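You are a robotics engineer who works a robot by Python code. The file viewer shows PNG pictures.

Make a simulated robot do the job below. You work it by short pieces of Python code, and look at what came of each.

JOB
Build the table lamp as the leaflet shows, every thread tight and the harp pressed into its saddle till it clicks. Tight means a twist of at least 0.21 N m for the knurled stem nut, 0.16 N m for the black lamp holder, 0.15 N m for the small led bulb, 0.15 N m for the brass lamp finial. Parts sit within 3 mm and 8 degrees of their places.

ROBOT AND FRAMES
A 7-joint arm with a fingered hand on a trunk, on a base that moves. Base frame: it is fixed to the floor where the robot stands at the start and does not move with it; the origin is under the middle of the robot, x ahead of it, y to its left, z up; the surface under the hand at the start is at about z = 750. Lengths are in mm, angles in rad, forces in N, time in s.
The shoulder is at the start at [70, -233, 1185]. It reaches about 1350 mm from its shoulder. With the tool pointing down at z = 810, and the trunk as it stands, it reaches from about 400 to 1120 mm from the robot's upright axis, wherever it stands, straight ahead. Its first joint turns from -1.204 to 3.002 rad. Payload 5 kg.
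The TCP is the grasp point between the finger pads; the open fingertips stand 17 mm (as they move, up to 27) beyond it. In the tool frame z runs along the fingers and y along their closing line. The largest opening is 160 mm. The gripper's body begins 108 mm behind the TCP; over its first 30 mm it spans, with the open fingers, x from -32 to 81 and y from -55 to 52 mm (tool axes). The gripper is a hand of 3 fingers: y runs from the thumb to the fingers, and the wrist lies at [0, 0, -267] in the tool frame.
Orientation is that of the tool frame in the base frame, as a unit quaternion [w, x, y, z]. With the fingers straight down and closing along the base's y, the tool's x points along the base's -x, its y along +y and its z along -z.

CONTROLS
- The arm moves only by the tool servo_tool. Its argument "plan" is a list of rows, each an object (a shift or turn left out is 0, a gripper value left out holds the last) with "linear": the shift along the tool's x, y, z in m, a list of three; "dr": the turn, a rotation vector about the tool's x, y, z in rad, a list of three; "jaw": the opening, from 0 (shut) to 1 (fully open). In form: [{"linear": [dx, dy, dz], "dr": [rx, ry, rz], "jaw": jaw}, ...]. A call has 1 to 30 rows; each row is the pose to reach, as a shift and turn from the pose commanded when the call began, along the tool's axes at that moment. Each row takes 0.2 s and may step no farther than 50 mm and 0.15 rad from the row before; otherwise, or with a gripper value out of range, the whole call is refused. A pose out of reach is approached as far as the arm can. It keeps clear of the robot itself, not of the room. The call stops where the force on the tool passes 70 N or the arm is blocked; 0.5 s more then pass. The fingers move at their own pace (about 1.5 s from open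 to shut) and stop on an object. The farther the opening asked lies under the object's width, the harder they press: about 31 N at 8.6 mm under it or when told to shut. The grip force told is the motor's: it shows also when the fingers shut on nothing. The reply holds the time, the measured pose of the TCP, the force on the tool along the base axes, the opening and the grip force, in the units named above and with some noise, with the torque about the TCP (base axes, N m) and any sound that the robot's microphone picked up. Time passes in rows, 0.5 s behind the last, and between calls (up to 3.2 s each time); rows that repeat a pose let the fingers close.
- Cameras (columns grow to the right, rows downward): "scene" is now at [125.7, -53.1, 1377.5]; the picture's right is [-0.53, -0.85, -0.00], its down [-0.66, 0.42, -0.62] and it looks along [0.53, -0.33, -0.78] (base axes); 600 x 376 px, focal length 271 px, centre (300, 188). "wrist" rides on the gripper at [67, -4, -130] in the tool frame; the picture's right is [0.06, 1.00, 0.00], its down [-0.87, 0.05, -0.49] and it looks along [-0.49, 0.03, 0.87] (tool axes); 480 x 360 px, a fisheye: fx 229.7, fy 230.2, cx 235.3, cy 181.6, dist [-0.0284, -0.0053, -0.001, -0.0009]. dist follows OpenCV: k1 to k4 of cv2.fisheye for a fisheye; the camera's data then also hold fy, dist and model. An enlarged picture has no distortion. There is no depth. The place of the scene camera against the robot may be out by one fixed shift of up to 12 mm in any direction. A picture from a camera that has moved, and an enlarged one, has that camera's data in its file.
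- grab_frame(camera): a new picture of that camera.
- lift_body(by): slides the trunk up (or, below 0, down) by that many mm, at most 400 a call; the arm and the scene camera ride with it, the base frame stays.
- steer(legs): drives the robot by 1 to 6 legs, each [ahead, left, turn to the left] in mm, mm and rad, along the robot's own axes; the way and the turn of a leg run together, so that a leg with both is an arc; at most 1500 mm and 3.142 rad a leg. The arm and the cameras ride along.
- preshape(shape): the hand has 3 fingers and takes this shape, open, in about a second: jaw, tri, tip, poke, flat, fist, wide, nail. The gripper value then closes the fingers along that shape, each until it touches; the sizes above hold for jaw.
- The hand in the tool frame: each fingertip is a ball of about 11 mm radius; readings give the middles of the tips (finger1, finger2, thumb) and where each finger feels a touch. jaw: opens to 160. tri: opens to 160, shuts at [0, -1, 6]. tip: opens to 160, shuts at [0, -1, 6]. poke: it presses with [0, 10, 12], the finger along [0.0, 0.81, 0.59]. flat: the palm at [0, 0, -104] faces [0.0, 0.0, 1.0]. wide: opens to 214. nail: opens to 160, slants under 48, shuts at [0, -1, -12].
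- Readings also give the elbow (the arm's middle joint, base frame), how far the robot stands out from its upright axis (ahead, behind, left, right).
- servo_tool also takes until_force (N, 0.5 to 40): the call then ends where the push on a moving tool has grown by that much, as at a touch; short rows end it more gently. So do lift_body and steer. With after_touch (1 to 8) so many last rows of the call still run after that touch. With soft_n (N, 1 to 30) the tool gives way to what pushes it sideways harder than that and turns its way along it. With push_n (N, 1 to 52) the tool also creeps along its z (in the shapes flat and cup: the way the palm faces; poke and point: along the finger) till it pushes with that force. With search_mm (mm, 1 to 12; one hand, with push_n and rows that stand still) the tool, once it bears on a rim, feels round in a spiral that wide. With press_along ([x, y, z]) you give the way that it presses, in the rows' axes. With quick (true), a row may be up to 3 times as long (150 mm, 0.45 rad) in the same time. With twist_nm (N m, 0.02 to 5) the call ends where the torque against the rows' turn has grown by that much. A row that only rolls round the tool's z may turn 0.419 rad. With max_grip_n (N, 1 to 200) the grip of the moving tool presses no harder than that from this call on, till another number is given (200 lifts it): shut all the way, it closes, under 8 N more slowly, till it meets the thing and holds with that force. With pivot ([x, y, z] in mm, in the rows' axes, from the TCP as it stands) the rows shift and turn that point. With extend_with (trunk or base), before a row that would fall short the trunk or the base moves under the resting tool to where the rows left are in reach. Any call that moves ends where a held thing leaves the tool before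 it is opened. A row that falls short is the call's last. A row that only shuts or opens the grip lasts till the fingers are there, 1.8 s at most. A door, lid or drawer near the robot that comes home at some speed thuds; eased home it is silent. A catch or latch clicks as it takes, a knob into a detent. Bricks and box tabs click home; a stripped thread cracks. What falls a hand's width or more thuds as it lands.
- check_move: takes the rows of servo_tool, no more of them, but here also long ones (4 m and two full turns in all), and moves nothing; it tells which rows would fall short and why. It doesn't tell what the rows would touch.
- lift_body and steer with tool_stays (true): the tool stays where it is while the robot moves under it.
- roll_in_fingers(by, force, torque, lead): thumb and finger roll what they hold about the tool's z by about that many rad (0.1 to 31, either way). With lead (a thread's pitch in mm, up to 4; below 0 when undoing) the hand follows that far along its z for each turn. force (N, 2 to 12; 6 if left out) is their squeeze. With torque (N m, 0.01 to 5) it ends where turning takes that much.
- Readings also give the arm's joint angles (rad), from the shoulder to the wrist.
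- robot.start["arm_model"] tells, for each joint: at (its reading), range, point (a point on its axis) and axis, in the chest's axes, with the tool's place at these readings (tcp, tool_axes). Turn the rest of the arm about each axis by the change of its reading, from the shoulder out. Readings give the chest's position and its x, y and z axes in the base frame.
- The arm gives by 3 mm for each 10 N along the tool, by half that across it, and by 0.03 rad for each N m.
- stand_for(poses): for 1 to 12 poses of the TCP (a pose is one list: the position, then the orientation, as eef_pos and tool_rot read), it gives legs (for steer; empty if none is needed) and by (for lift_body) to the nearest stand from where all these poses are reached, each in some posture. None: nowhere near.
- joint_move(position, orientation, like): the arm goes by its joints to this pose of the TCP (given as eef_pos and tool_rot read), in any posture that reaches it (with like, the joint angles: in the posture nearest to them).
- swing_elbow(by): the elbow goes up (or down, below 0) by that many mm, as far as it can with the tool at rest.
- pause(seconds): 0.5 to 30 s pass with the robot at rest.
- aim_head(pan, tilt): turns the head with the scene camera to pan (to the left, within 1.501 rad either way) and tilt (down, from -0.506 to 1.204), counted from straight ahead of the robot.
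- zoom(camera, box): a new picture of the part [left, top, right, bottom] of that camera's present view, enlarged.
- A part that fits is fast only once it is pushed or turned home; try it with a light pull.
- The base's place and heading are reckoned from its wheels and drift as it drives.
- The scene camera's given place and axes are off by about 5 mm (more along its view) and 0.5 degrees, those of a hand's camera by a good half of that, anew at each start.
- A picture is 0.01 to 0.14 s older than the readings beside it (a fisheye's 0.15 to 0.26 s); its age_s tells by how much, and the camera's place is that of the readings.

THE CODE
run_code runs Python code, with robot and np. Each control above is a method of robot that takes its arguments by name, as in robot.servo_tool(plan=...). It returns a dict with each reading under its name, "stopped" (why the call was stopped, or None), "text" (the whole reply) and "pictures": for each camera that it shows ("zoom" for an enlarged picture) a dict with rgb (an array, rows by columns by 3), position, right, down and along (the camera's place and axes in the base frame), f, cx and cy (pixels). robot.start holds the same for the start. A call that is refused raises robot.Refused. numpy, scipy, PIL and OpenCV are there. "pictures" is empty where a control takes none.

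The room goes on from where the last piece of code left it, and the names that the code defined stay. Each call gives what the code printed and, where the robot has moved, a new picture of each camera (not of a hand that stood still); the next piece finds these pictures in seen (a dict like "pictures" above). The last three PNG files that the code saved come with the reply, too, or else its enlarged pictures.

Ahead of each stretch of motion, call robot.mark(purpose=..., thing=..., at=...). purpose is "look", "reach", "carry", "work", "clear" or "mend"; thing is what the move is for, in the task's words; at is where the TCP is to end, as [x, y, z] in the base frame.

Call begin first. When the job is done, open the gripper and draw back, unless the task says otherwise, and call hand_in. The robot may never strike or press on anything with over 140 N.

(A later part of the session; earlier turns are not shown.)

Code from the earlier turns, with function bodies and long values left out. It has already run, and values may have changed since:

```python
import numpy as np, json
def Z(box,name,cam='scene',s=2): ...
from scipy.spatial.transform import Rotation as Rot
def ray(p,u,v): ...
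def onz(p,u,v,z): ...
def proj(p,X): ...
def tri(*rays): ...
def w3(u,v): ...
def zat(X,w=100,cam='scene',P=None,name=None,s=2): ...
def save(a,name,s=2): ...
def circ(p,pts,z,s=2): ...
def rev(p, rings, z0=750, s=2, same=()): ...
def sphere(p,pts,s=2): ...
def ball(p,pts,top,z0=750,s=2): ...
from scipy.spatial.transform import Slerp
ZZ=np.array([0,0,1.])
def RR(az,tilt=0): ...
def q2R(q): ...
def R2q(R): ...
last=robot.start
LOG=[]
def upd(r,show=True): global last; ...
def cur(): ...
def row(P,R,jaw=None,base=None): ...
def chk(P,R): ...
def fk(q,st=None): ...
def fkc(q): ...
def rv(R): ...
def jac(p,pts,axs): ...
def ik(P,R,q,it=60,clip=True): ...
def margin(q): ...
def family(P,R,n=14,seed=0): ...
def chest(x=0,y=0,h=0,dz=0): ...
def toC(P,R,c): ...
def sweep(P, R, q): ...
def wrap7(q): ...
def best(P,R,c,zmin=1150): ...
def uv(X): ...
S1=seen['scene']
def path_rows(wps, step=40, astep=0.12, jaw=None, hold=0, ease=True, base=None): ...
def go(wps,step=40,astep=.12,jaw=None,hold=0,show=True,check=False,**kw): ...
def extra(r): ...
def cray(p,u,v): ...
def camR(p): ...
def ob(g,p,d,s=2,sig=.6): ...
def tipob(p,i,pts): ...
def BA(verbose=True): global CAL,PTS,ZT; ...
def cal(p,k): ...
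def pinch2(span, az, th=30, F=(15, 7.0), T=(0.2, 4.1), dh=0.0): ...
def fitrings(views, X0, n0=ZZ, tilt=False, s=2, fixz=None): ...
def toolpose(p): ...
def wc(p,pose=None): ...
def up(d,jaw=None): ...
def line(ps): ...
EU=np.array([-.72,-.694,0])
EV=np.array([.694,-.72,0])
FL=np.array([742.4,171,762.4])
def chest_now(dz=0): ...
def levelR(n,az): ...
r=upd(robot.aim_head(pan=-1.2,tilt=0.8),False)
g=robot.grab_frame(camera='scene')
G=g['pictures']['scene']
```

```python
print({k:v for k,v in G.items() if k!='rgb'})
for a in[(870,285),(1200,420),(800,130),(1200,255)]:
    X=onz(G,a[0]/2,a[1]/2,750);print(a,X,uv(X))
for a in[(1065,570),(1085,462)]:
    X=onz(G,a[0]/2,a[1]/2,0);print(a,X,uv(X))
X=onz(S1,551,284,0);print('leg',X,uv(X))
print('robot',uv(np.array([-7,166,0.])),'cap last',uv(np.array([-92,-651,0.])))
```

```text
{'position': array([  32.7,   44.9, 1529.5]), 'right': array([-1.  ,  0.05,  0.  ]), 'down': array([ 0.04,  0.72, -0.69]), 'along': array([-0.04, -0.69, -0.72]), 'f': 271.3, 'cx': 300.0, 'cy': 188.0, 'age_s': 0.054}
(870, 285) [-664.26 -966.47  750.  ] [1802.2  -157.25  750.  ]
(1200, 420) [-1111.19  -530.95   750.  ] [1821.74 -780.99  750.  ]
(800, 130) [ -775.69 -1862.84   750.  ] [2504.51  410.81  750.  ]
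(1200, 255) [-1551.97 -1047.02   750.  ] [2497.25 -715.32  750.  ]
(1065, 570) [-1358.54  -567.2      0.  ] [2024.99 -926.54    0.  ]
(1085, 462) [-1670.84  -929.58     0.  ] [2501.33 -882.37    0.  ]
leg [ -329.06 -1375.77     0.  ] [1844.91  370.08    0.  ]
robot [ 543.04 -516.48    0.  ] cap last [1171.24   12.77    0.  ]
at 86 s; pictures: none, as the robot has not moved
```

```python
robot.mark(purpose='mend',thing='brass base cap (find it on the floor)',at=[-130,-470,1190])
r=go([((520,-230,1120),RR(225,22)),((590,-90,1190),RR(210,10))],check=True)
r=upd(robot.aim_head(pan=-0.15,tilt=0.9),False)
r=upd(robot.steer(legs=[[0,0,-1.4]]));extra(r);print(r['robot x, y, heading'])
g=robot.grab_frame(camera='scene');G=g['pictures']['scene'];save(G['rgb'],'a',2)
```

```text
t 88.5 stop None pos [588.3, -88.3, 1190.3] az 210.0 tilt 10.1 roll 0.0 F [0.2, 0.2, -0.6] T [-0.01, 0.02, 0.03] gap 37.2 grip 0.1
     {'fingertips': [[14.8, 29.9, 5.6], [-15.4, 29.2, 5.9], [-0.2, -30.6, 5.4]], 'joint angles': [2.131, 0.463, -1.782, 2.063, -1.227, 0.344, 0.703], 'elbow': [272.6, -457.2, 1597.9], "joints allow a turn about the tool's z of": [2.269, -3.84]}
t 94.2 stop None pos [-157.3, -469.4, 1190.0] az 130.0 tilt 10.1 roll -0.1 F [-0.4, 0.8, -0.4] T [0.01, 0.01, 0.01] gap 37.2 grip 0.2
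     {'fingertips': [[14.8, 29.9, 5.6], [-15.4, 29.2, 5.9], [-0.2, -30.6, 5.4]], 'joint angles': [2.131, 0.463, -1.782, 2.063, -1.227, 0.344, 0.702], 'elbow': [-575.3, -218.7, 1597.7]}
[]
[-10.0, 164.8, -1.824]
at 94 s; pictures: scene, wrist, a.png
```

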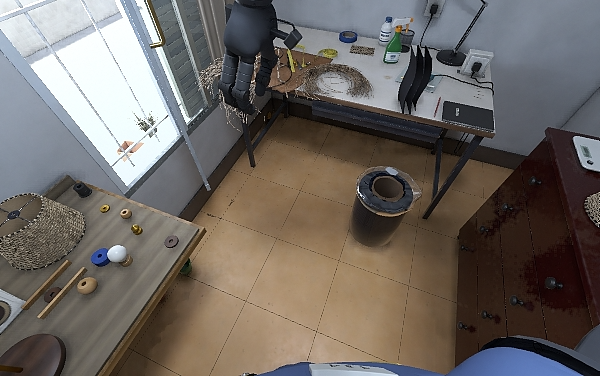

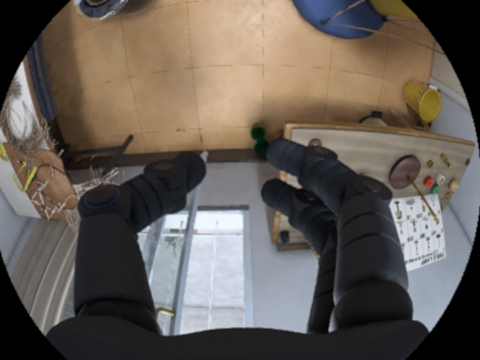

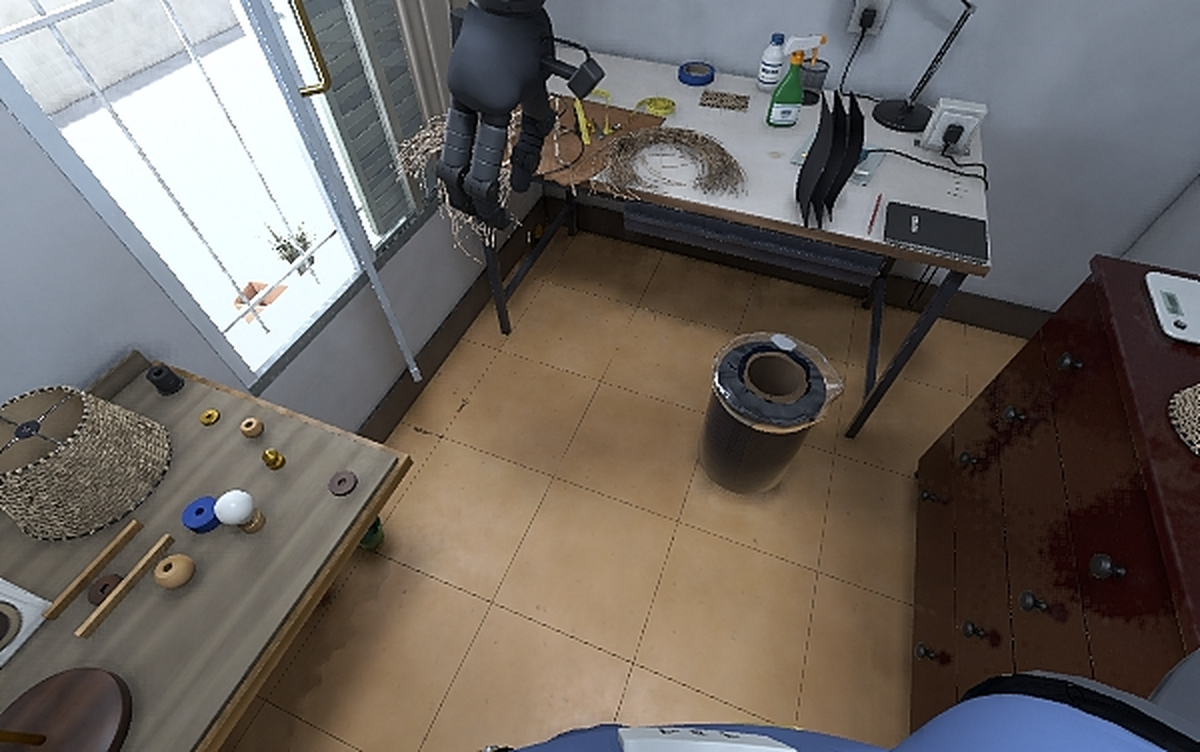

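```python
a=Z([235,90,315,140],'a')
b=Z([300,110,520,260],'b')
c=Z([140,190,290,330],'c')
print(onz(G,537/2,232/2,29),uv(onz(G,537/2,232/2,29)),'bin',uv(onz(G,740/2,465/2,0)),'dresser',uv(onz(G,918/2,470/2,0)),uv(onz(G,910/2,720/2,0)))
```

```text
[ -574.48 -1902.48    29.  ] [2387.15  578.99   29.  ] bin [1616.66 -533.29    0.  ] dresser [ 1817.68 -1050.6      0.  ] [ 1104.1  -1072.99     0.  ]
at 94 s; pictures: a.png, b.png, c.png
```

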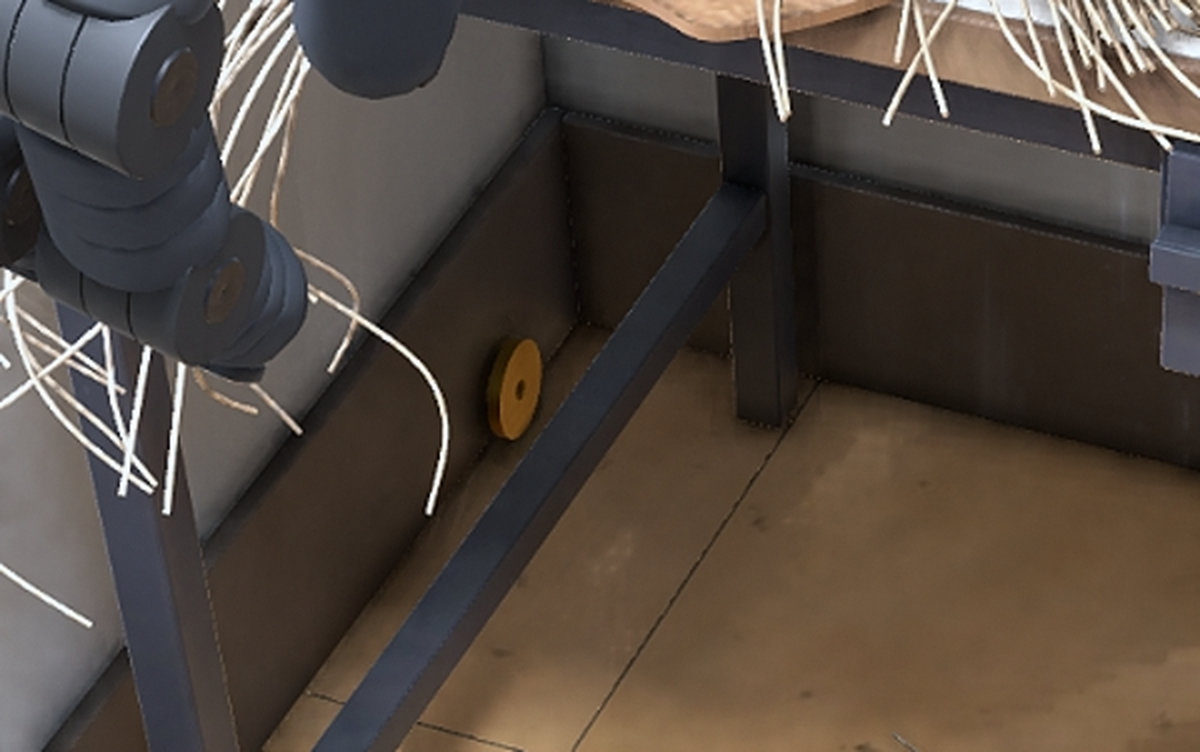

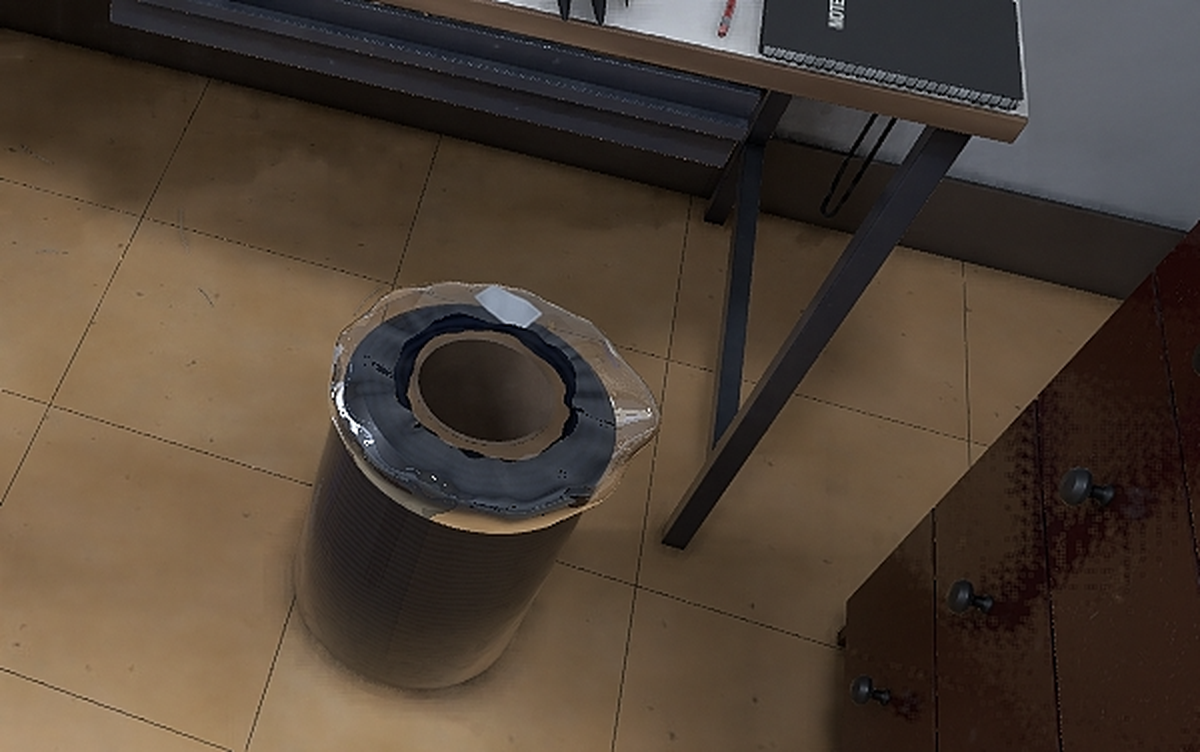

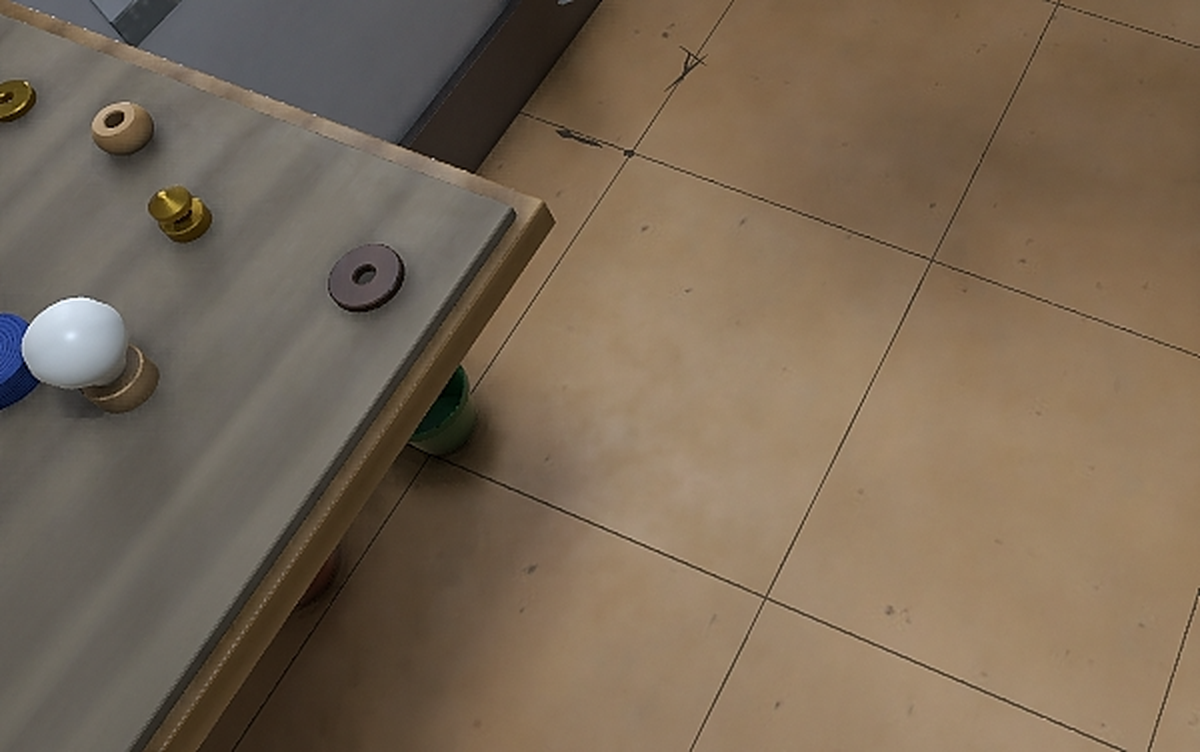

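```python
a2=Z([235,90,315,140],'a')
g=robot.grab_frame(camera='scene');G=g['pictures']['scene'];save(G['rgb'],'b',2)
```

```text
at 94 s; pictures: a.png, b.png
```

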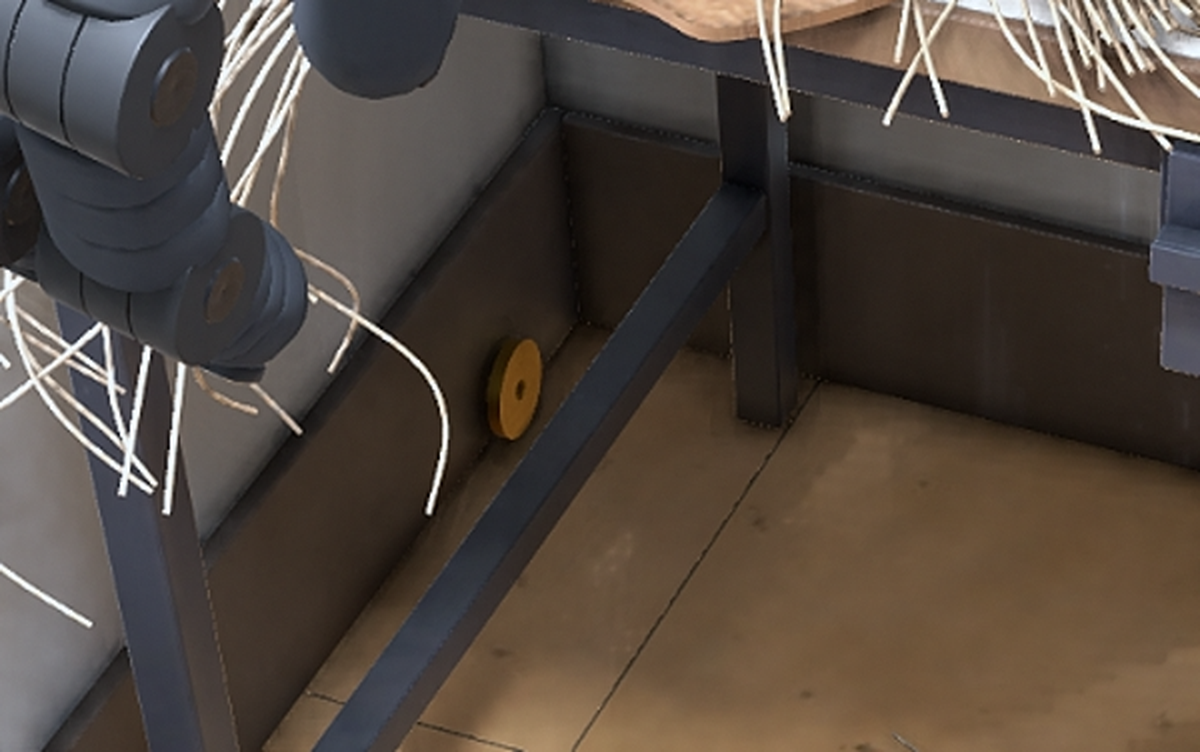

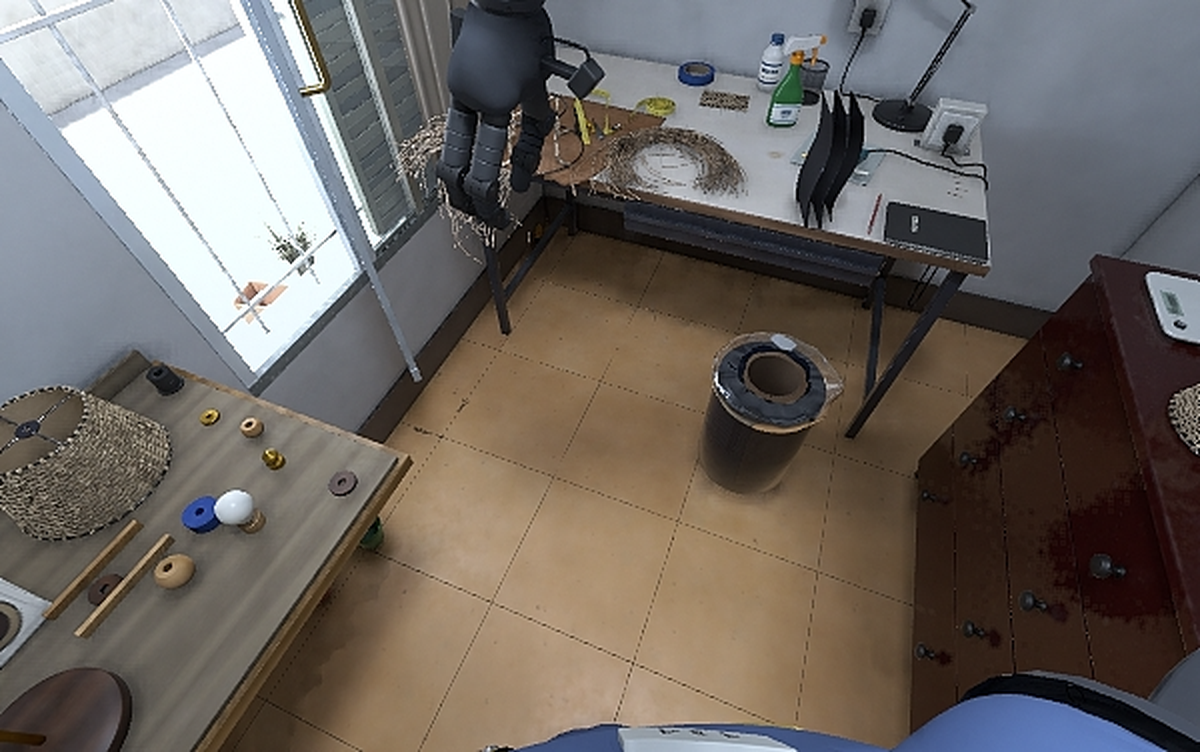

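```python
S5=G;W5=robot.grab_frame(camera='wrist')['pictures']['wrist']
a5=Z([220,70,380,180],'a')
b5=Z([20,100,160,220],'b','wrist')
c5=Z([90,0,290,210],'c')
```

```text
at 94 s; pictures: a.png, b.png, c.png
```

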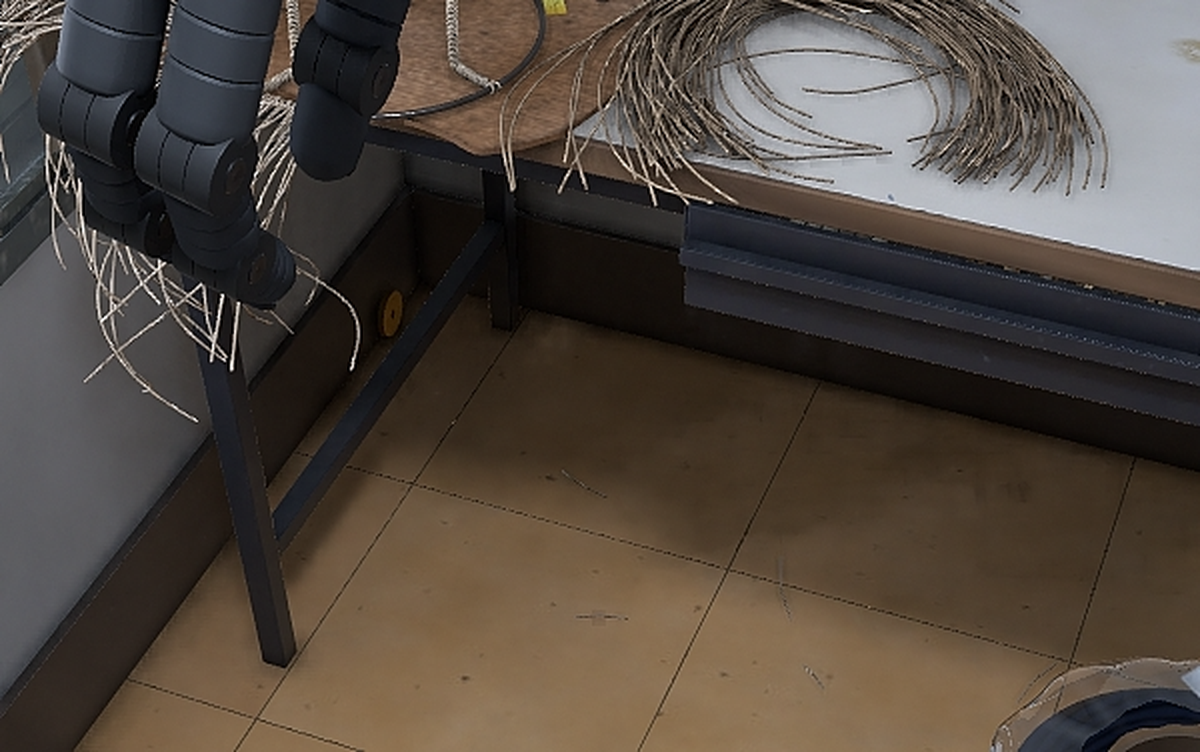

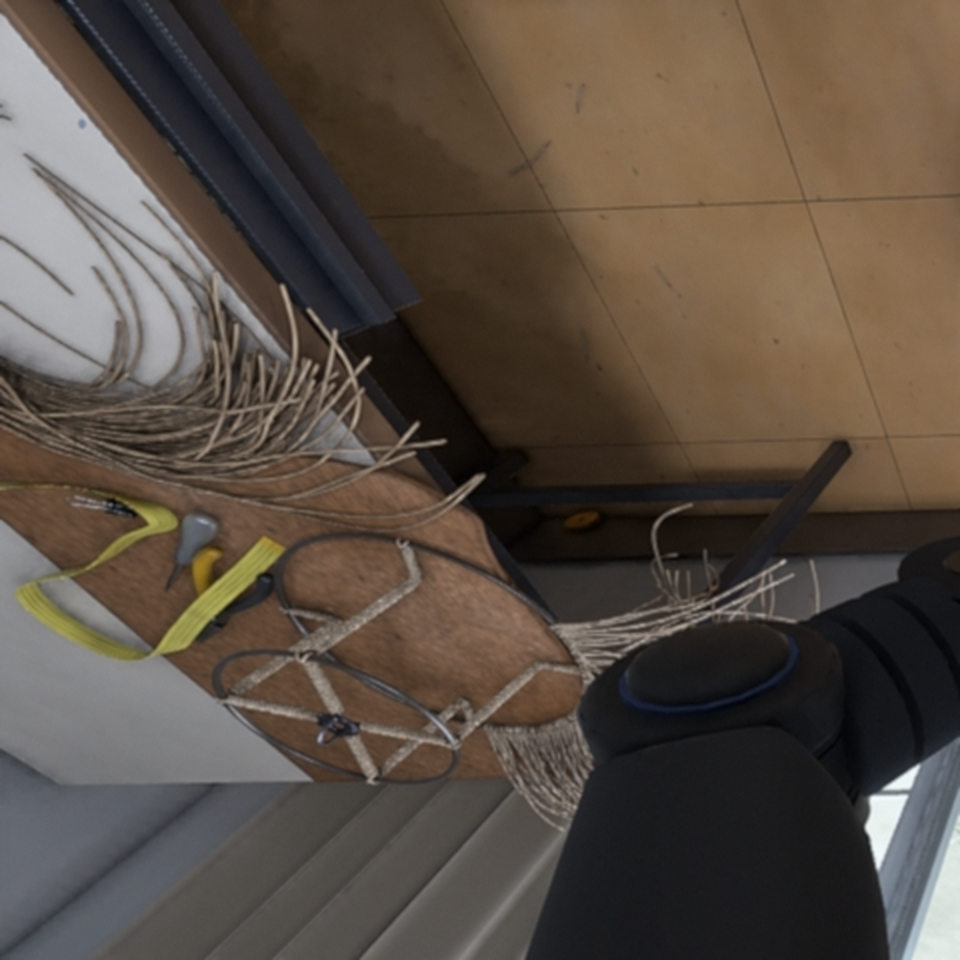

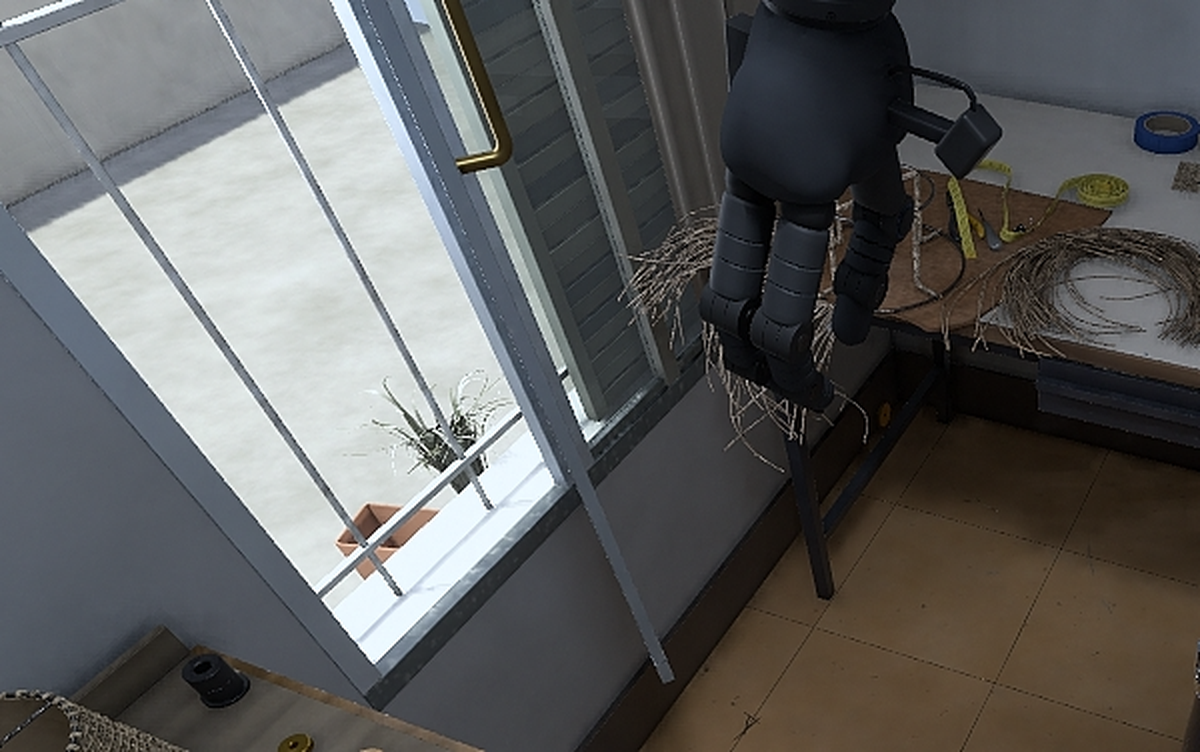

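```python
def rotcal(p,k):
    # scene calibration carried along with the base's heading
    if k=='w':return cal(p,'w')
    q=cal(p,'s');dh=last['robot x, y, heading'][2]+0.43
    q['position']=q['position']-CAL['sh']+Rot.from_euler('z',dh).apply(CAL['sh']);return q
A=rotcal(a5,'s');B=cal(b5,'w');C=rotcal(c5,'s')
def T2(n,a,b):
    X,e=tri(ray(A,a[0]/2,a[1]/2),ray(B,b[0]/2,b[1]/2));print(n,uv(X).round(),np.round(e[0],1))
T2('front foot',(278,662),(843,447));T2('rear foot',(503,326),(522,457));T2('cap',(391,313),(582,520));T2('tray low',(685,304),(422,300));T2('tray top',(688,205),(340,335));T2('tile',(728,570),(556,210))
for n,a in dict(ff1=(263,660),ff2=(286,667),ff3=(297,652),rf1=(493,326),rf2=(513,330),sk1=(75,750),sk2=(300,447),cor=(420,283),sk3=(820,381),sk4=(1190,468)).items():print(n,uv(onz(A,a[0]/2,a[1]/2,0)).round())
def onplane(p,u,v,axis,val):
    o,d=ray(p,u,v);return o+d*(val-(o-FL)@axis)/(d@axis)
print('cap',uv(onz(A,391/2,313/2,29)))
for n,a in dict(bar_top_rear=(497,226),bar_bot_rear=(503,243),bar_top_front=(276,540),bar_bot_front=(280,553)).items():print(n,uv(onplane(A,a[0]/2,a[1]/2,EV,385)).round())
print('skirt top',uv(onplane(A,250/2,390/2,EV,590)).round())
print('sash free',uv(onz(C,667/2,680/2,492)).round(),'hinge',uv(onz(C,575/2,470/2,492)).round())
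for n,a in dict(top=(900,195),apron_low=(600,197),edge_low=(900,232)).items():print(n,uv(onplane(A,a[0]/2,a[1]/2,EU,1805)).round(),uv(onplane(A,a[0]/2,a[1]/2,EU,1850)).round())
```

```text
front foot [1834.  430.  -19.] 0.2
rear foot [2448.  436.    5.] 0.0
cap [2366.  552.   48.] 0.5
tray low [1786.  -51.  637.] 2.4
tray top [1757.  -60.  744.] 4.0
tile [2119.    3.   30.] 1.2
ff1 [1816.  436.    0.]
ff2 [1817.  407.    0.]
ff3 [1841.  407.   -0.]
rf1 [2448.  451.    0.]
rf2 [2451.  424.    0.]
sk1 [1624.  556.    0.]
sk2 [2143.  569.    0.]
cor [2493.  579.    0.]
sk3 [2510.   23.    0.]
sk4 [2530. -442.    0.]
cap [2387.59  565.93   29.  ]
bar_top_rear [2344.  385.  235.]
bar_bot_rear [2357.  385.  204.]
bar_top_front [1812.  385.  205.]
bar_bot_front [1815.  385.  184.]
skirt top [2093.  590.  119.]
sash free [1238.  257.  492.] hinge [1537.  641.  492.]
top [1805. -203.  761.] [1850. -193.  731.]
apron_low [1805.   25.  700.] [1850.   44.  668.]
edge_low [1805. -206.  732.] [1850. -197.  701.]
at 94 s; pictures: none, as the robot has not moved
```

```python
# room frame: u along the back wall (to the right), v toward the back wall
TH=np.arctan2(EU[1],EU[0])+np.radians(1.5)   # local direction of the wall in the present odometry
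def setroom(th,org):
    global RU,RV,RO
    RU=np.array([np.cos(th),np.sin(th),0]);RV=np.array([-RU[1],RU[0],0]);RO=np.array(org,float)
capW=onz(A,391/2,313/2,29)
setroom(TH,[0,0,0]);RO=np.r_[capW[:2],0]-2387*RU-562*RV
def rm(X):
    X=np.asarray(X,float);return np.stack([(X-RO)@RU,(X-RO)@RV,X[...,2]],-1)
def wd(u,v,z): return RO+u*RU+v*RV+z*ZZ
for n,a in dict(ff1=(263,660),ff2=(286,667),rf1=(493,326),rf2=(513,330),sk1=(75,750),sk2=(300,447),cor=(420,283)).items():print(n,rm(onz(A,a[0]/2,a[1]/2,0)).round())
print('bin',rm(onz(S5,740/2,465/2,0)),'sash',rm(onz(C,667/2,680/2,492)),'our corner',rm(onz(S5,410/2,458/2,750)),'robot',rm(np.array([-10,165,0.])),'dresser',rm(onz(S5,910/2,720/2,0)))
BOX=dict(top=([1780,-800,685],[2520,520,1100]),tray=([1770,-700,625],[2300,-30,700]),fleg=([1812,415,0],[1845,448,700]),rleg=([2442,415,0],[2476,448,700]),bar=([1812,415,135],[2476,448,172]),skirt=([0,575,0],[2600,700,122]),wall=([0,590,0],[2700,900,2500]),wall2=([2492,-2000,0],[2900,900,2500]),floor=([-2000,-3000,-500],[4000,2000,0]),bin=([1440,-680,0],[1750,-360,480]),ours=([-20,0,690],[990,590,1050]),straw=([1700,380,560],[1860,590,800]))
def sdbox(p,b):
    lo,hi=np.array(b[0]),np.array(b[1]);q=np.maximum(lo-p,p-hi);return np.linalg.norm(np.maximum(q,0),axis=-1)+np.minimum(q.max(-1),0)
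SASH=np.array([[1235,280],[1540,650.]])
def armpts(q,c):
    p,R,pts,_=fkc(q);pts=pts@c[1].T+c[0];p=c[1]@p+c[0];R=c[1]@R
    out=[]
    for a,b,r in[(pts[1],pts[2],90),(pts[2],pts[3],78),(pts[3],pts[4],62),(pts[4],pts[5],62),(pts[5],pts[6],50)]:
        for s in np.linspace(0,1,6):out.append(np.r_[a+(b-a)*s,r])
    return np.array(out)
def clear(q,c,name=False):
    S=armpts(q,c);P=rm(S[:,:3]);ds={k:(sdbox(P,b)-S[:,3]).min() for k,b in BOX.items()}
    d=SASH[1]-SASH[0];t=np.clip((P[:,:2]-SASH[0])@d/(d@d),0,1);dd=np.linalg.norm(P[:,:2]-SASH[0]-t[:,None]*d,axis=1)
    ds['sash']=(np.hypot(dd,np.maximum(480-P[:,2],0))-S[:,3]-30).min()
    # own column and base
    rr=np.linalg.norm(S[12:,:2]-c[0][:2],axis=1);ds['self']=min((rr-170-S[12:,3]).min(),(np.hypot(np.maximum(rr-280,0),np.maximum(S[12:,2]-330,0))-S[12:,3]).min())
    k=min(ds,key=ds.get);return (round(ds[k]),k) if name else ds[k]
def stand(u,v,hd,zc):  # hd: degrees from +u toward +v
    return wd(u,v,zc),Rot.from_euler('z',TH+np.radians(hd)).as_matrix()
AZV=np.degrees(TH)+90
def bestc(P,R,c,seeds=([1.9,.7,-2,1.9,-.9,0,.3],[.8,.6,-.8,1.2,-.5,-.5,0])):
    Pc,Rc=toC(P,R,c);b=(-999,None,None)
    for sd in seeds:
      for q in sweep(Pc,Rc,np.array(sd)):
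        q=wrap7(q);m=min(margin(q)*250,clear(q,c))
        if m>b[0]:b=(m,q)
    return b
tp=[(wd(2387,555,30),RR(AZV,-24)),(wd(2387,505,18),RR(AZV,0)),(wd(2387,495,215),RR(AZV,0))]
for st in[(1480,-40,0,615),(1480,-40,30,615),(1480,-40,60,615),(1480,-40,85,615),(1500,80,30,615),(1500,80,60,615),(1500,80,0,615)]:
    c=stand(*st);o=[]
    for P,R in tp:
        b=bestc(P,R,c);o.append((round(b[0]),None if b[1] is None else (round(margin(b[1]),2),clear(b[1],c,True),rm(armpts(b[1],c)[11,:3]).round().tolist())))
    print(st,o)
```

```text
ff1 [1812.  447.    0.]
ff2 [1812.  418.    0.]
rf1 [2445.  446.    0.]
rf2 [2447.  418.    0.]
sk1 [1624.  572.    0.]
sk2 [2142.  571.    0.]
cor [2493.  573.    0.]
bin [1587.58 -516.65    0.  ] sash [1229.75  283.57  492.  ] our corner [940.63  31.1  750.  ] robot [ 517.6  -473.18    0.  ] dresser [ 1061.08 -1042.74     0.  ]
(1480, -40, 0, 615) [(-999, None), (-999, None), (-999, None)]
(1480, -40, 30, 615) [(-7, (np.float64(0.02), (-7, 'rleg'), [1970.0, 199.0, 384.0])), (-11, (np.float64(0.18), (-11, 'tray'), [2015.0, 155.0, 378.0])), (-10, (np.float64(0.15), (-10, 'tray'), [2019.0, 146.0, 370.0]))]
(1480, -40, 60, 615) [(-30, (np.float64(0.42), (-30, 'tray'), [1927.0, 215.0, 201.0])), (-35, (np.float64(0.22), (-35, 'tray'), [2001.0, 166.0, 212.0])), (-37, (np.float64(-0.13), (-37, 'tray'), [2003.0, 239.0, 271.0]))]
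(1480, -40, 85, 615) [(-31, (np.float64(0.05), (-31, 'rleg'), [2148.0, 66.0, 266.0])), (-20, (np.float64(-0.04), (-20, 'tray'), [1978.0, 300.0, 216.0])), (-45, (np.float64(-0.16), (-45, 'tray'), [2265.0, 88.0, 558.0]))]
(1500, 80, 30, 615) [(-7, (np.float64(0.04), (-7, 'rleg'), [1940.0, 284.0, 285.0])), (-5, (np.float64(0.26), (-5, 'tray'), [1988.0, 177.0, 230.0])), (-13, (np.float64(-0.05), (-11, 'tray'), [2016.0, 198.0, 271.0]))]
(1500, 80, 60, 615) [(-30, (np.float64(0.21), (-30, 'tray'), [2213.0, 20.0, 328.0])), (-21, (np.float64(-0.05), (-21, 'tray'), [1966.0, 311.0, 194.0])), (-32, (np.float64(-0.12), (-32, 'tray'), [2288.0, 82.0, 573.0]))]
(1500, 80, 0, 615) [(-30, (np.float64(-0.12), (-27, 'tray'), [2033.0, 149.0, 505.0])), (-999, None), (-44, (np.float64(-0.17), (-14, 'tray'), [2026.0, 164.0, 516.0]))]
at 94 s; pictures: none, as the robot has not moved
```

```python
def armpts(q,c):
    p,R,pts,_=fkc(q);pts=pts@c[1].T+c[0]
    out=[]
    for a,b,r in[(pts[1],pts[2],85),(pts[2],pts[3],70),(pts[3],pts[4],52),(pts[4],pts[5],46),(pts[5],pts[6],42)]:
        for s in np.linspace(0,1,6):out.append(np.r_[a+(b-a)*s,r])
    return np.array(out)
BOX['skirt']=([0,572,0],[2600,700,122]);BOX['wall']=([0,587,0],[2700,900,2500]);BOX['ours']=([-20,31,690],[945,600,1050])
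def RG(tau,lam=0,roll=0):
    # camera toward the back wall; lean tau toward the room, lam toward -u
    return Rot.from_rotvec(-RV*np.radians(lam)).as_matrix()@RR(AZV,-tau)@Rot.from_rotvec([0,0,np.radians(roll)]).as_matrix()
print(RG(24,8)[:,2]@RU,RG(24,8)[:,2]@RV)
tp=[(wd(2387,552,30),RG(24,6)),(wd(2375,500,18),RG(0,0)),(wd(2370,495,215),RG(0,0)),(wd(2300,250,215),RG(0,10))]
for st in[(1480,60,15,612),(1480,60,30,612),(1480,140,15,612),(1480,140,30,612),(1420,120,25,612),(1420,120,40,612),(1520,170,15,612)]:
    c=stand(*st);o=[]
    for P,R in tp:
        b=bestc(P,R,c);o.append((round(b[0]),None if b[1] is None else (round(float(margin(b[1])),2),clear(b[1],c,True),rm(armpts(b[1],c)[11,:3]).round().tolist())))
    print(st,o)
```

```text
0.12714095420810304 0.40673664307580015
(1480, 60, 15, 612) [(12, (0.21, (12, 'bar'), [2026.0, 97.0, 329.0])), (21, (0.08, (21, 'tray'), [2012.0, 157.0, 366.0])), (15, (0.06, (24, 'tray'), [1997.0, 173.0, 362.0])), (-32, (-0.13, (63, 'tray'), [1915.0, 5.0, 169.0]))]
(1480, 60, 30, 612) [(12, (0.37, (12, 'bar'), [2017.0, 116.0, 246.0])), (16, (0.28, (16, 'tray'), [1977.0, 168.0, 243.0])), (-8, (-0.03, (10, 'tray'), [2002.0, 187.0, 282.0])), (-49, (-0.2, (26, 'tray'), [1931.0, 20.0, 141.0]))]
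(1480, 140, 15, 612) [(12, (0.3, (12, 'bar'), [2016.0, 121.0, 277.0])), (35, (0.14, (35, 'rleg'), [1978.0, 191.0, 278.0])), (-2, (-0.01, (40, 'rleg'), [1978.0, 211.0, 293.0])), (-41, (-0.16, (65, 'tray'), [1908.0, 40.0, 151.0]))]
(1480, 140, 30, 612) [(12, (0.12, (12, 'bar'), [2019.0, 146.0, 222.0])), (25, (0.19, (25, 'tray'), [1958.0, 210.0, 203.0])), (-28, (-0.11, (20, 'tray'), [1996.0, 224.0, 243.0])), (-56, (-0.22, (27, 'tray'), [1925.0, 51.0, 128.0]))]
(1420, 120, 25, 612) [(12, (0.38, (12, 'bar'), [2001.0, 132.0, 296.0])), (36, (0.22, (36, 'bar'), [1949.0, 230.0, 304.0])), (8, (0.03, (40, 'rleg'), [1965.0, 217.0, 312.0])), (-34, (-0.14, (86, 'tray'), [1895.0, 47.0, 161.0]))]
(1420, 120, 40, 612) [(12, (0.18, (12, 'bar'), [2008.0, 149.0, 242.0])), (36, (0.23, (36, 'bar'), [1949.0, 217.0, 220.0])), (-20, (-0.08, (40, 'rleg'), [1983.0, 230.0, 259.0])), (-49, (-0.19, (58, 'tray'), [1906.0, 67.0, 137.0]))]
(1520, 170, 15, 612) [(12, (0.17, (12, 'bar'), [2014.0, 145.0, 228.0])), (28, (0.15, (28, 'tray'), [1958.0, 201.0, 209.0])), (-24, (-0.1, (22, 'tray'), [1996.0, 217.0, 252.0])), (-53, (-0.21, (34, 'tray'), [1921.0, 51.0, 131.0]))]
at 94 s; pictures: none, as the robot has not moved
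```

```python
cF=stand(1440,90,20,612)
PA,RA=wd(2250,290,240),RG(40,20)
Pc,Rc=toC(PA,RA,cF)
fam=[wrap7(q) for q in sweep(Pc,Rc,np.array([.8,.6,-.8,1.2,-.5,-.5,0]))]
fam=sorted([q for q in fam if margin(q)>0.05],key=lambda q:q[2])
for q in fam:print(q,round(margin(q),2),clear(q,cF,True),rm(armpts(q,cF)[11,:3]).round())
print('--')
for P,R in [(wd(2387,552,30),RG(24,6)),(wd(2375,500,18),RG(0,0)),(wd(2380,510,215),RG(20,15))]:
    Pc2,Rc2=toC(P,R,cF)
    f2=sorted([wrap7(q) for q in sweep(Pc2,Rc2,np.array([.8,.6,-.8,1.2,-.5,-.5,0])) if margin(wrap7(q))>0.05],key=lambda q:q[2])
    for q in f2[::2]:print(q,round(margin(q),2),clear(q,cF,True),rm(armpts(q,cF)[11,:3]).round())
    print('--')
```

```text
[ 1.96  0.69 -2.43  1.96 -0.17 -0.17  2.91] 0.09 (-147, 'top') [2096. -273.  762.]
[ 1.91  0.74 -2.33  1.96 -0.25 -0.18  2.88] 0.13 (-120, 'top') [2096. -293.  735.]
[ 1.84  0.78 -2.23  1.96 -0.32 -0.19  2.84] 0.16 (-103, 'tray') [2095. -309.  707.]
[ 1.77  0.81 -2.13  1.96 -0.39 -0.2   2.81] 0.19 (-107, 'tray') [2093. -323.  680.]
[ 1.7   0.84 -2.02  1.96 -0.45 -0.21  2.78] 0.22 (-98, 'tray') [2091. -335.  653.]
[ 1.63  0.86 -1.91  1.95 -0.51 -0.22  2.75] 0.25 (-71, 'tray') [2088. -344.  626.]
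[ 1.55  0.88 -1.8   1.95 -0.57 -0.23  2.72] 0.28 (-55, 'tray') [2085. -351.  600.]
[ 1.47  0.89 -1.7   1.95 -0.63 -0.25  2.7 ] 0.31 (-43, 'tray') [2081. -355.  574.]
[ 1.39  0.89 -1.59  1.95 -0.69 -0.26  2.67] 0.33 (-32, 'tray') [2076. -359.  549.]
[ 1.31  0.89 -1.48  1.94 -0.74 -0.28  2.65] 0.36 (-25, 'tray') [2072. -360.  523.]
[ 1.23  0.88 -1.37  1.94 -0.8  -0.29  2.62] 0.38 (-18, 'tray') [2066. -360.  497.]
[ 1.16  0.87 -1.26  1.93 -0.86 -0.31  2.6 ] 0.41 (-11, 'tray') [2060. -358.  471.]
[ 1.08  0.85 -1.15  1.93 -0.92 -0.33  2.57] 0.43 (-3, 'tray') [2054. -353.  444.]
[ 1.01  0.83 -1.04  1.93 -0.98 -0.36  2.55] 0.46 (5, 'tray') [2047. -347.  417.]
[ 0.94  0.79 -0.93  1.92 -1.04 -0.38  2.52] 0.43 (14, 'tray') [2039. -338.  390.]
[ 0.87  0.76 -0.83  1.92 -1.11 -0.41  2.5 ] 0.36 (23, 'tray') [2030. -327.  362.]
[ 0.81  0.71 -0.73  1.91 -1.18 -0.44  2.47] 0.29 (32, 'tray') [2021. -313.  334.]
[ 0.76  0.66 -0.63  1.9  -1.25 -0.48  2.45] 0.22 (41, 'tray') [2010. -295.  307.]
[ 0.71  0.61 -0.53  1.89 -1.32 -0.51  2.43] 0.14 (48, 'tray') [2000. -274.  281.]
[ 0.67  0.55 -0.44  1.89 -1.4  -0.56  2.4 ] 0.06 (55, 'tray') [1988. -250.  256.]
--
[ 1.47  0.04 -2.14  0.8  -0.61  0.33  2.91] 0.09 (-44, 'tray') [2102.  100.  537.]
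[ 1.41  0.06 -1.95  0.76 -0.74  0.25  2.75] 0.25 (-37, 'tray') [2100.   92.  511.]
[ 1.35  0.07 -1.76  0.71 -0.86  0.14  2.6 ] 0.4 (-28, 'tray') [2096.   87.  485.]
[ 1.29  0.06 -1.56  0.67 -0.95  0.02  2.46] 0.47 (-19, 'tray') [2089.   86.  459.]
[ 1.23  0.06 -1.36  0.64 -1.02 -0.13  2.32] 0.45 (-9, 'tray') [2081.   87.  436.]
[ 1.18  0.04 -1.15  0.61 -1.06 -0.28  2.19] 0.4 (0, 'tray') [2071.   90.  413.]
[ 1.12  0.02 -0.95  0.59 -1.09 -0.45  2.06] 0.38 (10, 'tray') [2061.   93.  392.]
[ 1.07 -0.   -0.74  0.59 -1.09 -0.62  1.94] 0.38 (12, 'bar') [2048.   98.  370.]
[ 1.02 -0.03 -0.54  0.6  -1.07 -0.78  1.81] 0.37 (12, 'bar') [2033.  105.  348.]
[ 0.97 -0.07 -0.36  0.63 -1.02 -0.95  1.66] 0.33 (12, 'bar') [2015.  114.  326.]
[ 0.91 -0.12 -0.19  0.68 -0.94 -1.09  1.49] 0.28 (12, 'bar') [1993.  126.  304.]
[ 0.87 -0.17 -0.06  0.73 -0.81 -1.21  1.3 ] 0.24 (12, 'bar') [1970.  141.  286.]
[ 0.83 -0.21  0.03  0.79 -0.65 -1.29  1.1 ] 0.19 (12, 'bar') [1947.  157.  272.]
[ 0.81 -0.26  0.08  0.83 -0.46 -1.34  0.89] 0.15 (12, 'bar') [1928.  172.  264.]
[ 0.79 -0.29  0.12  0.86 -0.26 -1.37  0.68] 0.11 (12, 'bar') [1913.  187.  261.]
[ 0.79 -0.33  0.14  0.87 -0.05 -1.38  0.47] 0.08 (12, 'bar') [1902.  201.  263.]
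--
[ 1.22 -0.2  -0.4   0.11 -0.92 -1.17  1.55] 0.08 (3, 'tray') [2033.  197.  457.]
[ 1.12 -0.18 -0.29  0.29 -0.88 -1.33  1.5 ] 0.22 (17, 'tray') [2025.  179.  410.]
[ 1.05 -0.19 -0.2   0.43 -0.76 -1.45  1.36] 0.21 (30, 'tray') [2008.  174.  370.]
[ 0.94 -0.28 -0.19  0.6   0.4  -1.56  0.29] 0.12 (36, 'bar') [1956.  206.  326.]
[ 0.92 -0.25 -0.18  0.64  0.07 -1.59  0.58] 0.15 (36, 'bar') [1959.  190.  314.]
[ 0.92 -0.24 -0.17  0.64 -0.04 -1.59  0.68] 0.16 (36, 'bar') [1962.  186.  314.]
[ 0.92 -0.23 -0.16  0.64 -0.15 -1.58  0.78] 0.17 (36, 'bar') [1966.  183.  316.]
[ 0.93 -0.23 -0.15  0.62 -0.26 -1.58  0.88] 0.18 (36, 'bar') [1970.  180.  319.]
[ 0.95 -0.22 -0.15  0.6  -0.37 -1.57  0.98] 0.18 (36, 'bar') [1976.  178.  325.]
[ 1.   -0.32 -0.13  0.47  0.69 -1.49 -0.  ] 0.08 (35, 'wall') [1959.  230.  358.]
--
[ 1.61  0.23 -1.83  1.17 -0.95 -0.02  2.85] 0.15 (-71, 'tray') [2135.    1.  629.]
[ 1.51  0.25 -1.63  1.15 -1.06 -0.14  2.74] 0.26 (-56, 'tray') [2135.   -7.  582.]
[ 1.42  0.25 -1.42  1.12 -1.17 -0.27  2.64] 0.3 (-42, 'tray') [2131.   -7.  536.]
[ 1.32  0.23 -1.22  1.09 -1.26 -0.42  2.55] 0.21 (-27, 'tray') [2121.   -1.  491.]
[ 1.23  0.19 -1.01  1.07 -1.34 -0.57  2.46] 0.13 (-12, 'tray') [2107.   12.  450.]
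[ 1.15  0.14 -0.81  1.04 -1.41 -0.74  2.38] 0.06 (2, 'tray') [2090.   31.  412.]
[ 0.83 -0.29 -0.19  1.17  0.96 -1.65 -0.31] 0.11 (64, 'tray') [1920.  200.  279.]
[ 0.81 -0.29 -0.19  1.19  0.85 -1.66 -0.21] 0.11 (66, 'tray') [1916.  196.  272.]
[ 0.79 -0.28 -0.16  1.23  0.63 -1.66 -0.01] 0.12 (69, 'tray') [1910.  191.  261.]
[ 0.77 -0.28 -0.13  1.26  0.4  -1.66  0.18] 0.12 (71, 'tray') [1905.  187.  254.]
[ 0.76 -0.28 -0.09  1.27  0.17 -1.66  0.36] 0.12 (72, 'rleg') [1901.  185.  249.]
[ 0.76 -0.29 -0.04  1.28 -0.06 -1.66  0.55] 0.11 (72, 'rleg') [1901.  185.  249.]
[ 0.76 -0.29  0.01  1.27 -0.28 -1.66  0.74] 0.11 (72, 'rleg') [1903.  186.  251.]
[ 0.78 -0.29  0.05  1.25 -0.51 -1.66  0.93] 0.11 (71, 'tray') [1908.  187.  257.]
[ 0.8  -0.29  0.1   1.22 -0.74 -1.66  1.12] 0.11 (68, 'tray') [1916.  188.  265.]
[ 0.83 -0.29  0.13  1.17 -0.95 -1.65  1.31] 0.11 (64, 'tray') [1927.  188.  276.]
[ 0.84 -0.28  0.14  1.15 -1.06 -1.65  1.41] 0.12 (62, 'tray') [1934.  188.  283.]
[ 0.86 -0.28  0.15  1.12 -1.17 -1.64  1.51] 0.13 (60, 'tray') [1941.  186.  290.]
--
at 94 s; pictures: none, as the robot has not moved
```

```python
def track(q,wps,c,W=np.ones(7),k=0.,qn=None,n=12):
    q=np.array(q,float);qs=[q.copy()]
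    for P,R in wps:
        p0,R0,_,_=fkc(q);Pc,Rc=toC(P,R,c);sl=Slerp([0,1],Rot.from_matrix([R0,Rc]))
        for s in np.linspace(0,1,n+1)[1:]:
            Pt=p0+(Pc-p0)*s;Rt=sl(s).as_matrix()
            for it in range(4):
                p,r,pts,axs=fkc(q);e=np.r_[(Pt-p)/400,rv(Rt@r.T)];J=jac(p,pts,axs)/W
                q=q+(J.T@np.linalg.solve(J@J.T+1e-5*np.eye(6),e))/W
            qs.append(q.copy())
    return qs
for i in range(1,len(LOG)):
    a,b=LOG[i-1],LOG[i]
    if abs(a['robot x, y, heading'][2]-b['robot x, y, heading'][2])>.01 or abs(a['chest position'][2]-b['chest position'][2])>40:continue
    qa,qb=np.array(a['joint angles']),np.array(b['joint angles'])
    if .25<np.abs(qa-qb).max()<1.5:
        c=(np.array(b['chest position']),np.array(b['chest axes']).T)
        pb,Rb,_=fk(qb,b);qp=track(qa,[(pb,Rb)],c)[-1]
        print(qa,'\n ->',qb,'\n  pred',qp,'elbow err',(fkc(qp)[2][3]-fkc(qb)[2][3]).round())
```

```text
[ 2.39  0.34 -2.1   2.17 -0.73  0.13  1.09] 
 -> [ 1.8   0.16 -2.21  1.9  -0.65 -0.3   0.85] 
  pred [ 1.87  0.1  -2.32  1.9  -0.55 -0.27  0.91] elbow err [-6. 32. 37.]
[ 1.63  0.26 -2.2   1.84 -0.5  -0.36  0.63] 
 -> [ 1.7  -0.01 -2.19  1.56 -0.95  0.12  0.79] 
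  pred [ 1.7  -0.01 -2.19  1.56 -0.95  0.13  0.8 ] elbow err [-0.  1.  1.]
[ 1.67  0.01 -2.16  1.56 -0.98  0.1   0.79] 
 -> [ 1.74 -0.19 -2.27  1.52 -0.86  0.2  -0.07] 
  pred [ 1.76 -0.2  -2.29  1.53 -0.83  0.21 -0.05] elbow err [-3.  7.  8.]
[ 1.64 -0.22 -2.11  1.35 -1.04  0.18 -0.2 ] 
 -> [ 1.5   0.07 -1.97  1.44 -0.73  0.27 -0.37] 
  pred [ 1.51  0.07 -1.98  1.44 -0.72  0.28 -0.36] elbow err [0. 1. 3.]
[ 1.52  0.13 -1.98  1.49 -0.72  0.28 -0.36] 
 -> [ 1.88  1.03 -1.85  2.15 -0.96  0.34 -0.07] 
  pred [ 1.91  1.03 -1.89  2.15 -0.94  0.34 -0.06] elbow err [-1.  1.  8.]
[ 1.88  1.04 -1.85  2.15 -0.96  0.34 -0.07] 
 -> [ 2.13  0.46 -1.78  2.06 -1.23  0.34  0.7 ] 
  pred [ 2.11  0.47 -1.75  2.06 -1.26  0.33  0.7 ] elbow err [  5.  -2. -11.]
at 94 s; pictures: none, as the robot has not moved
```

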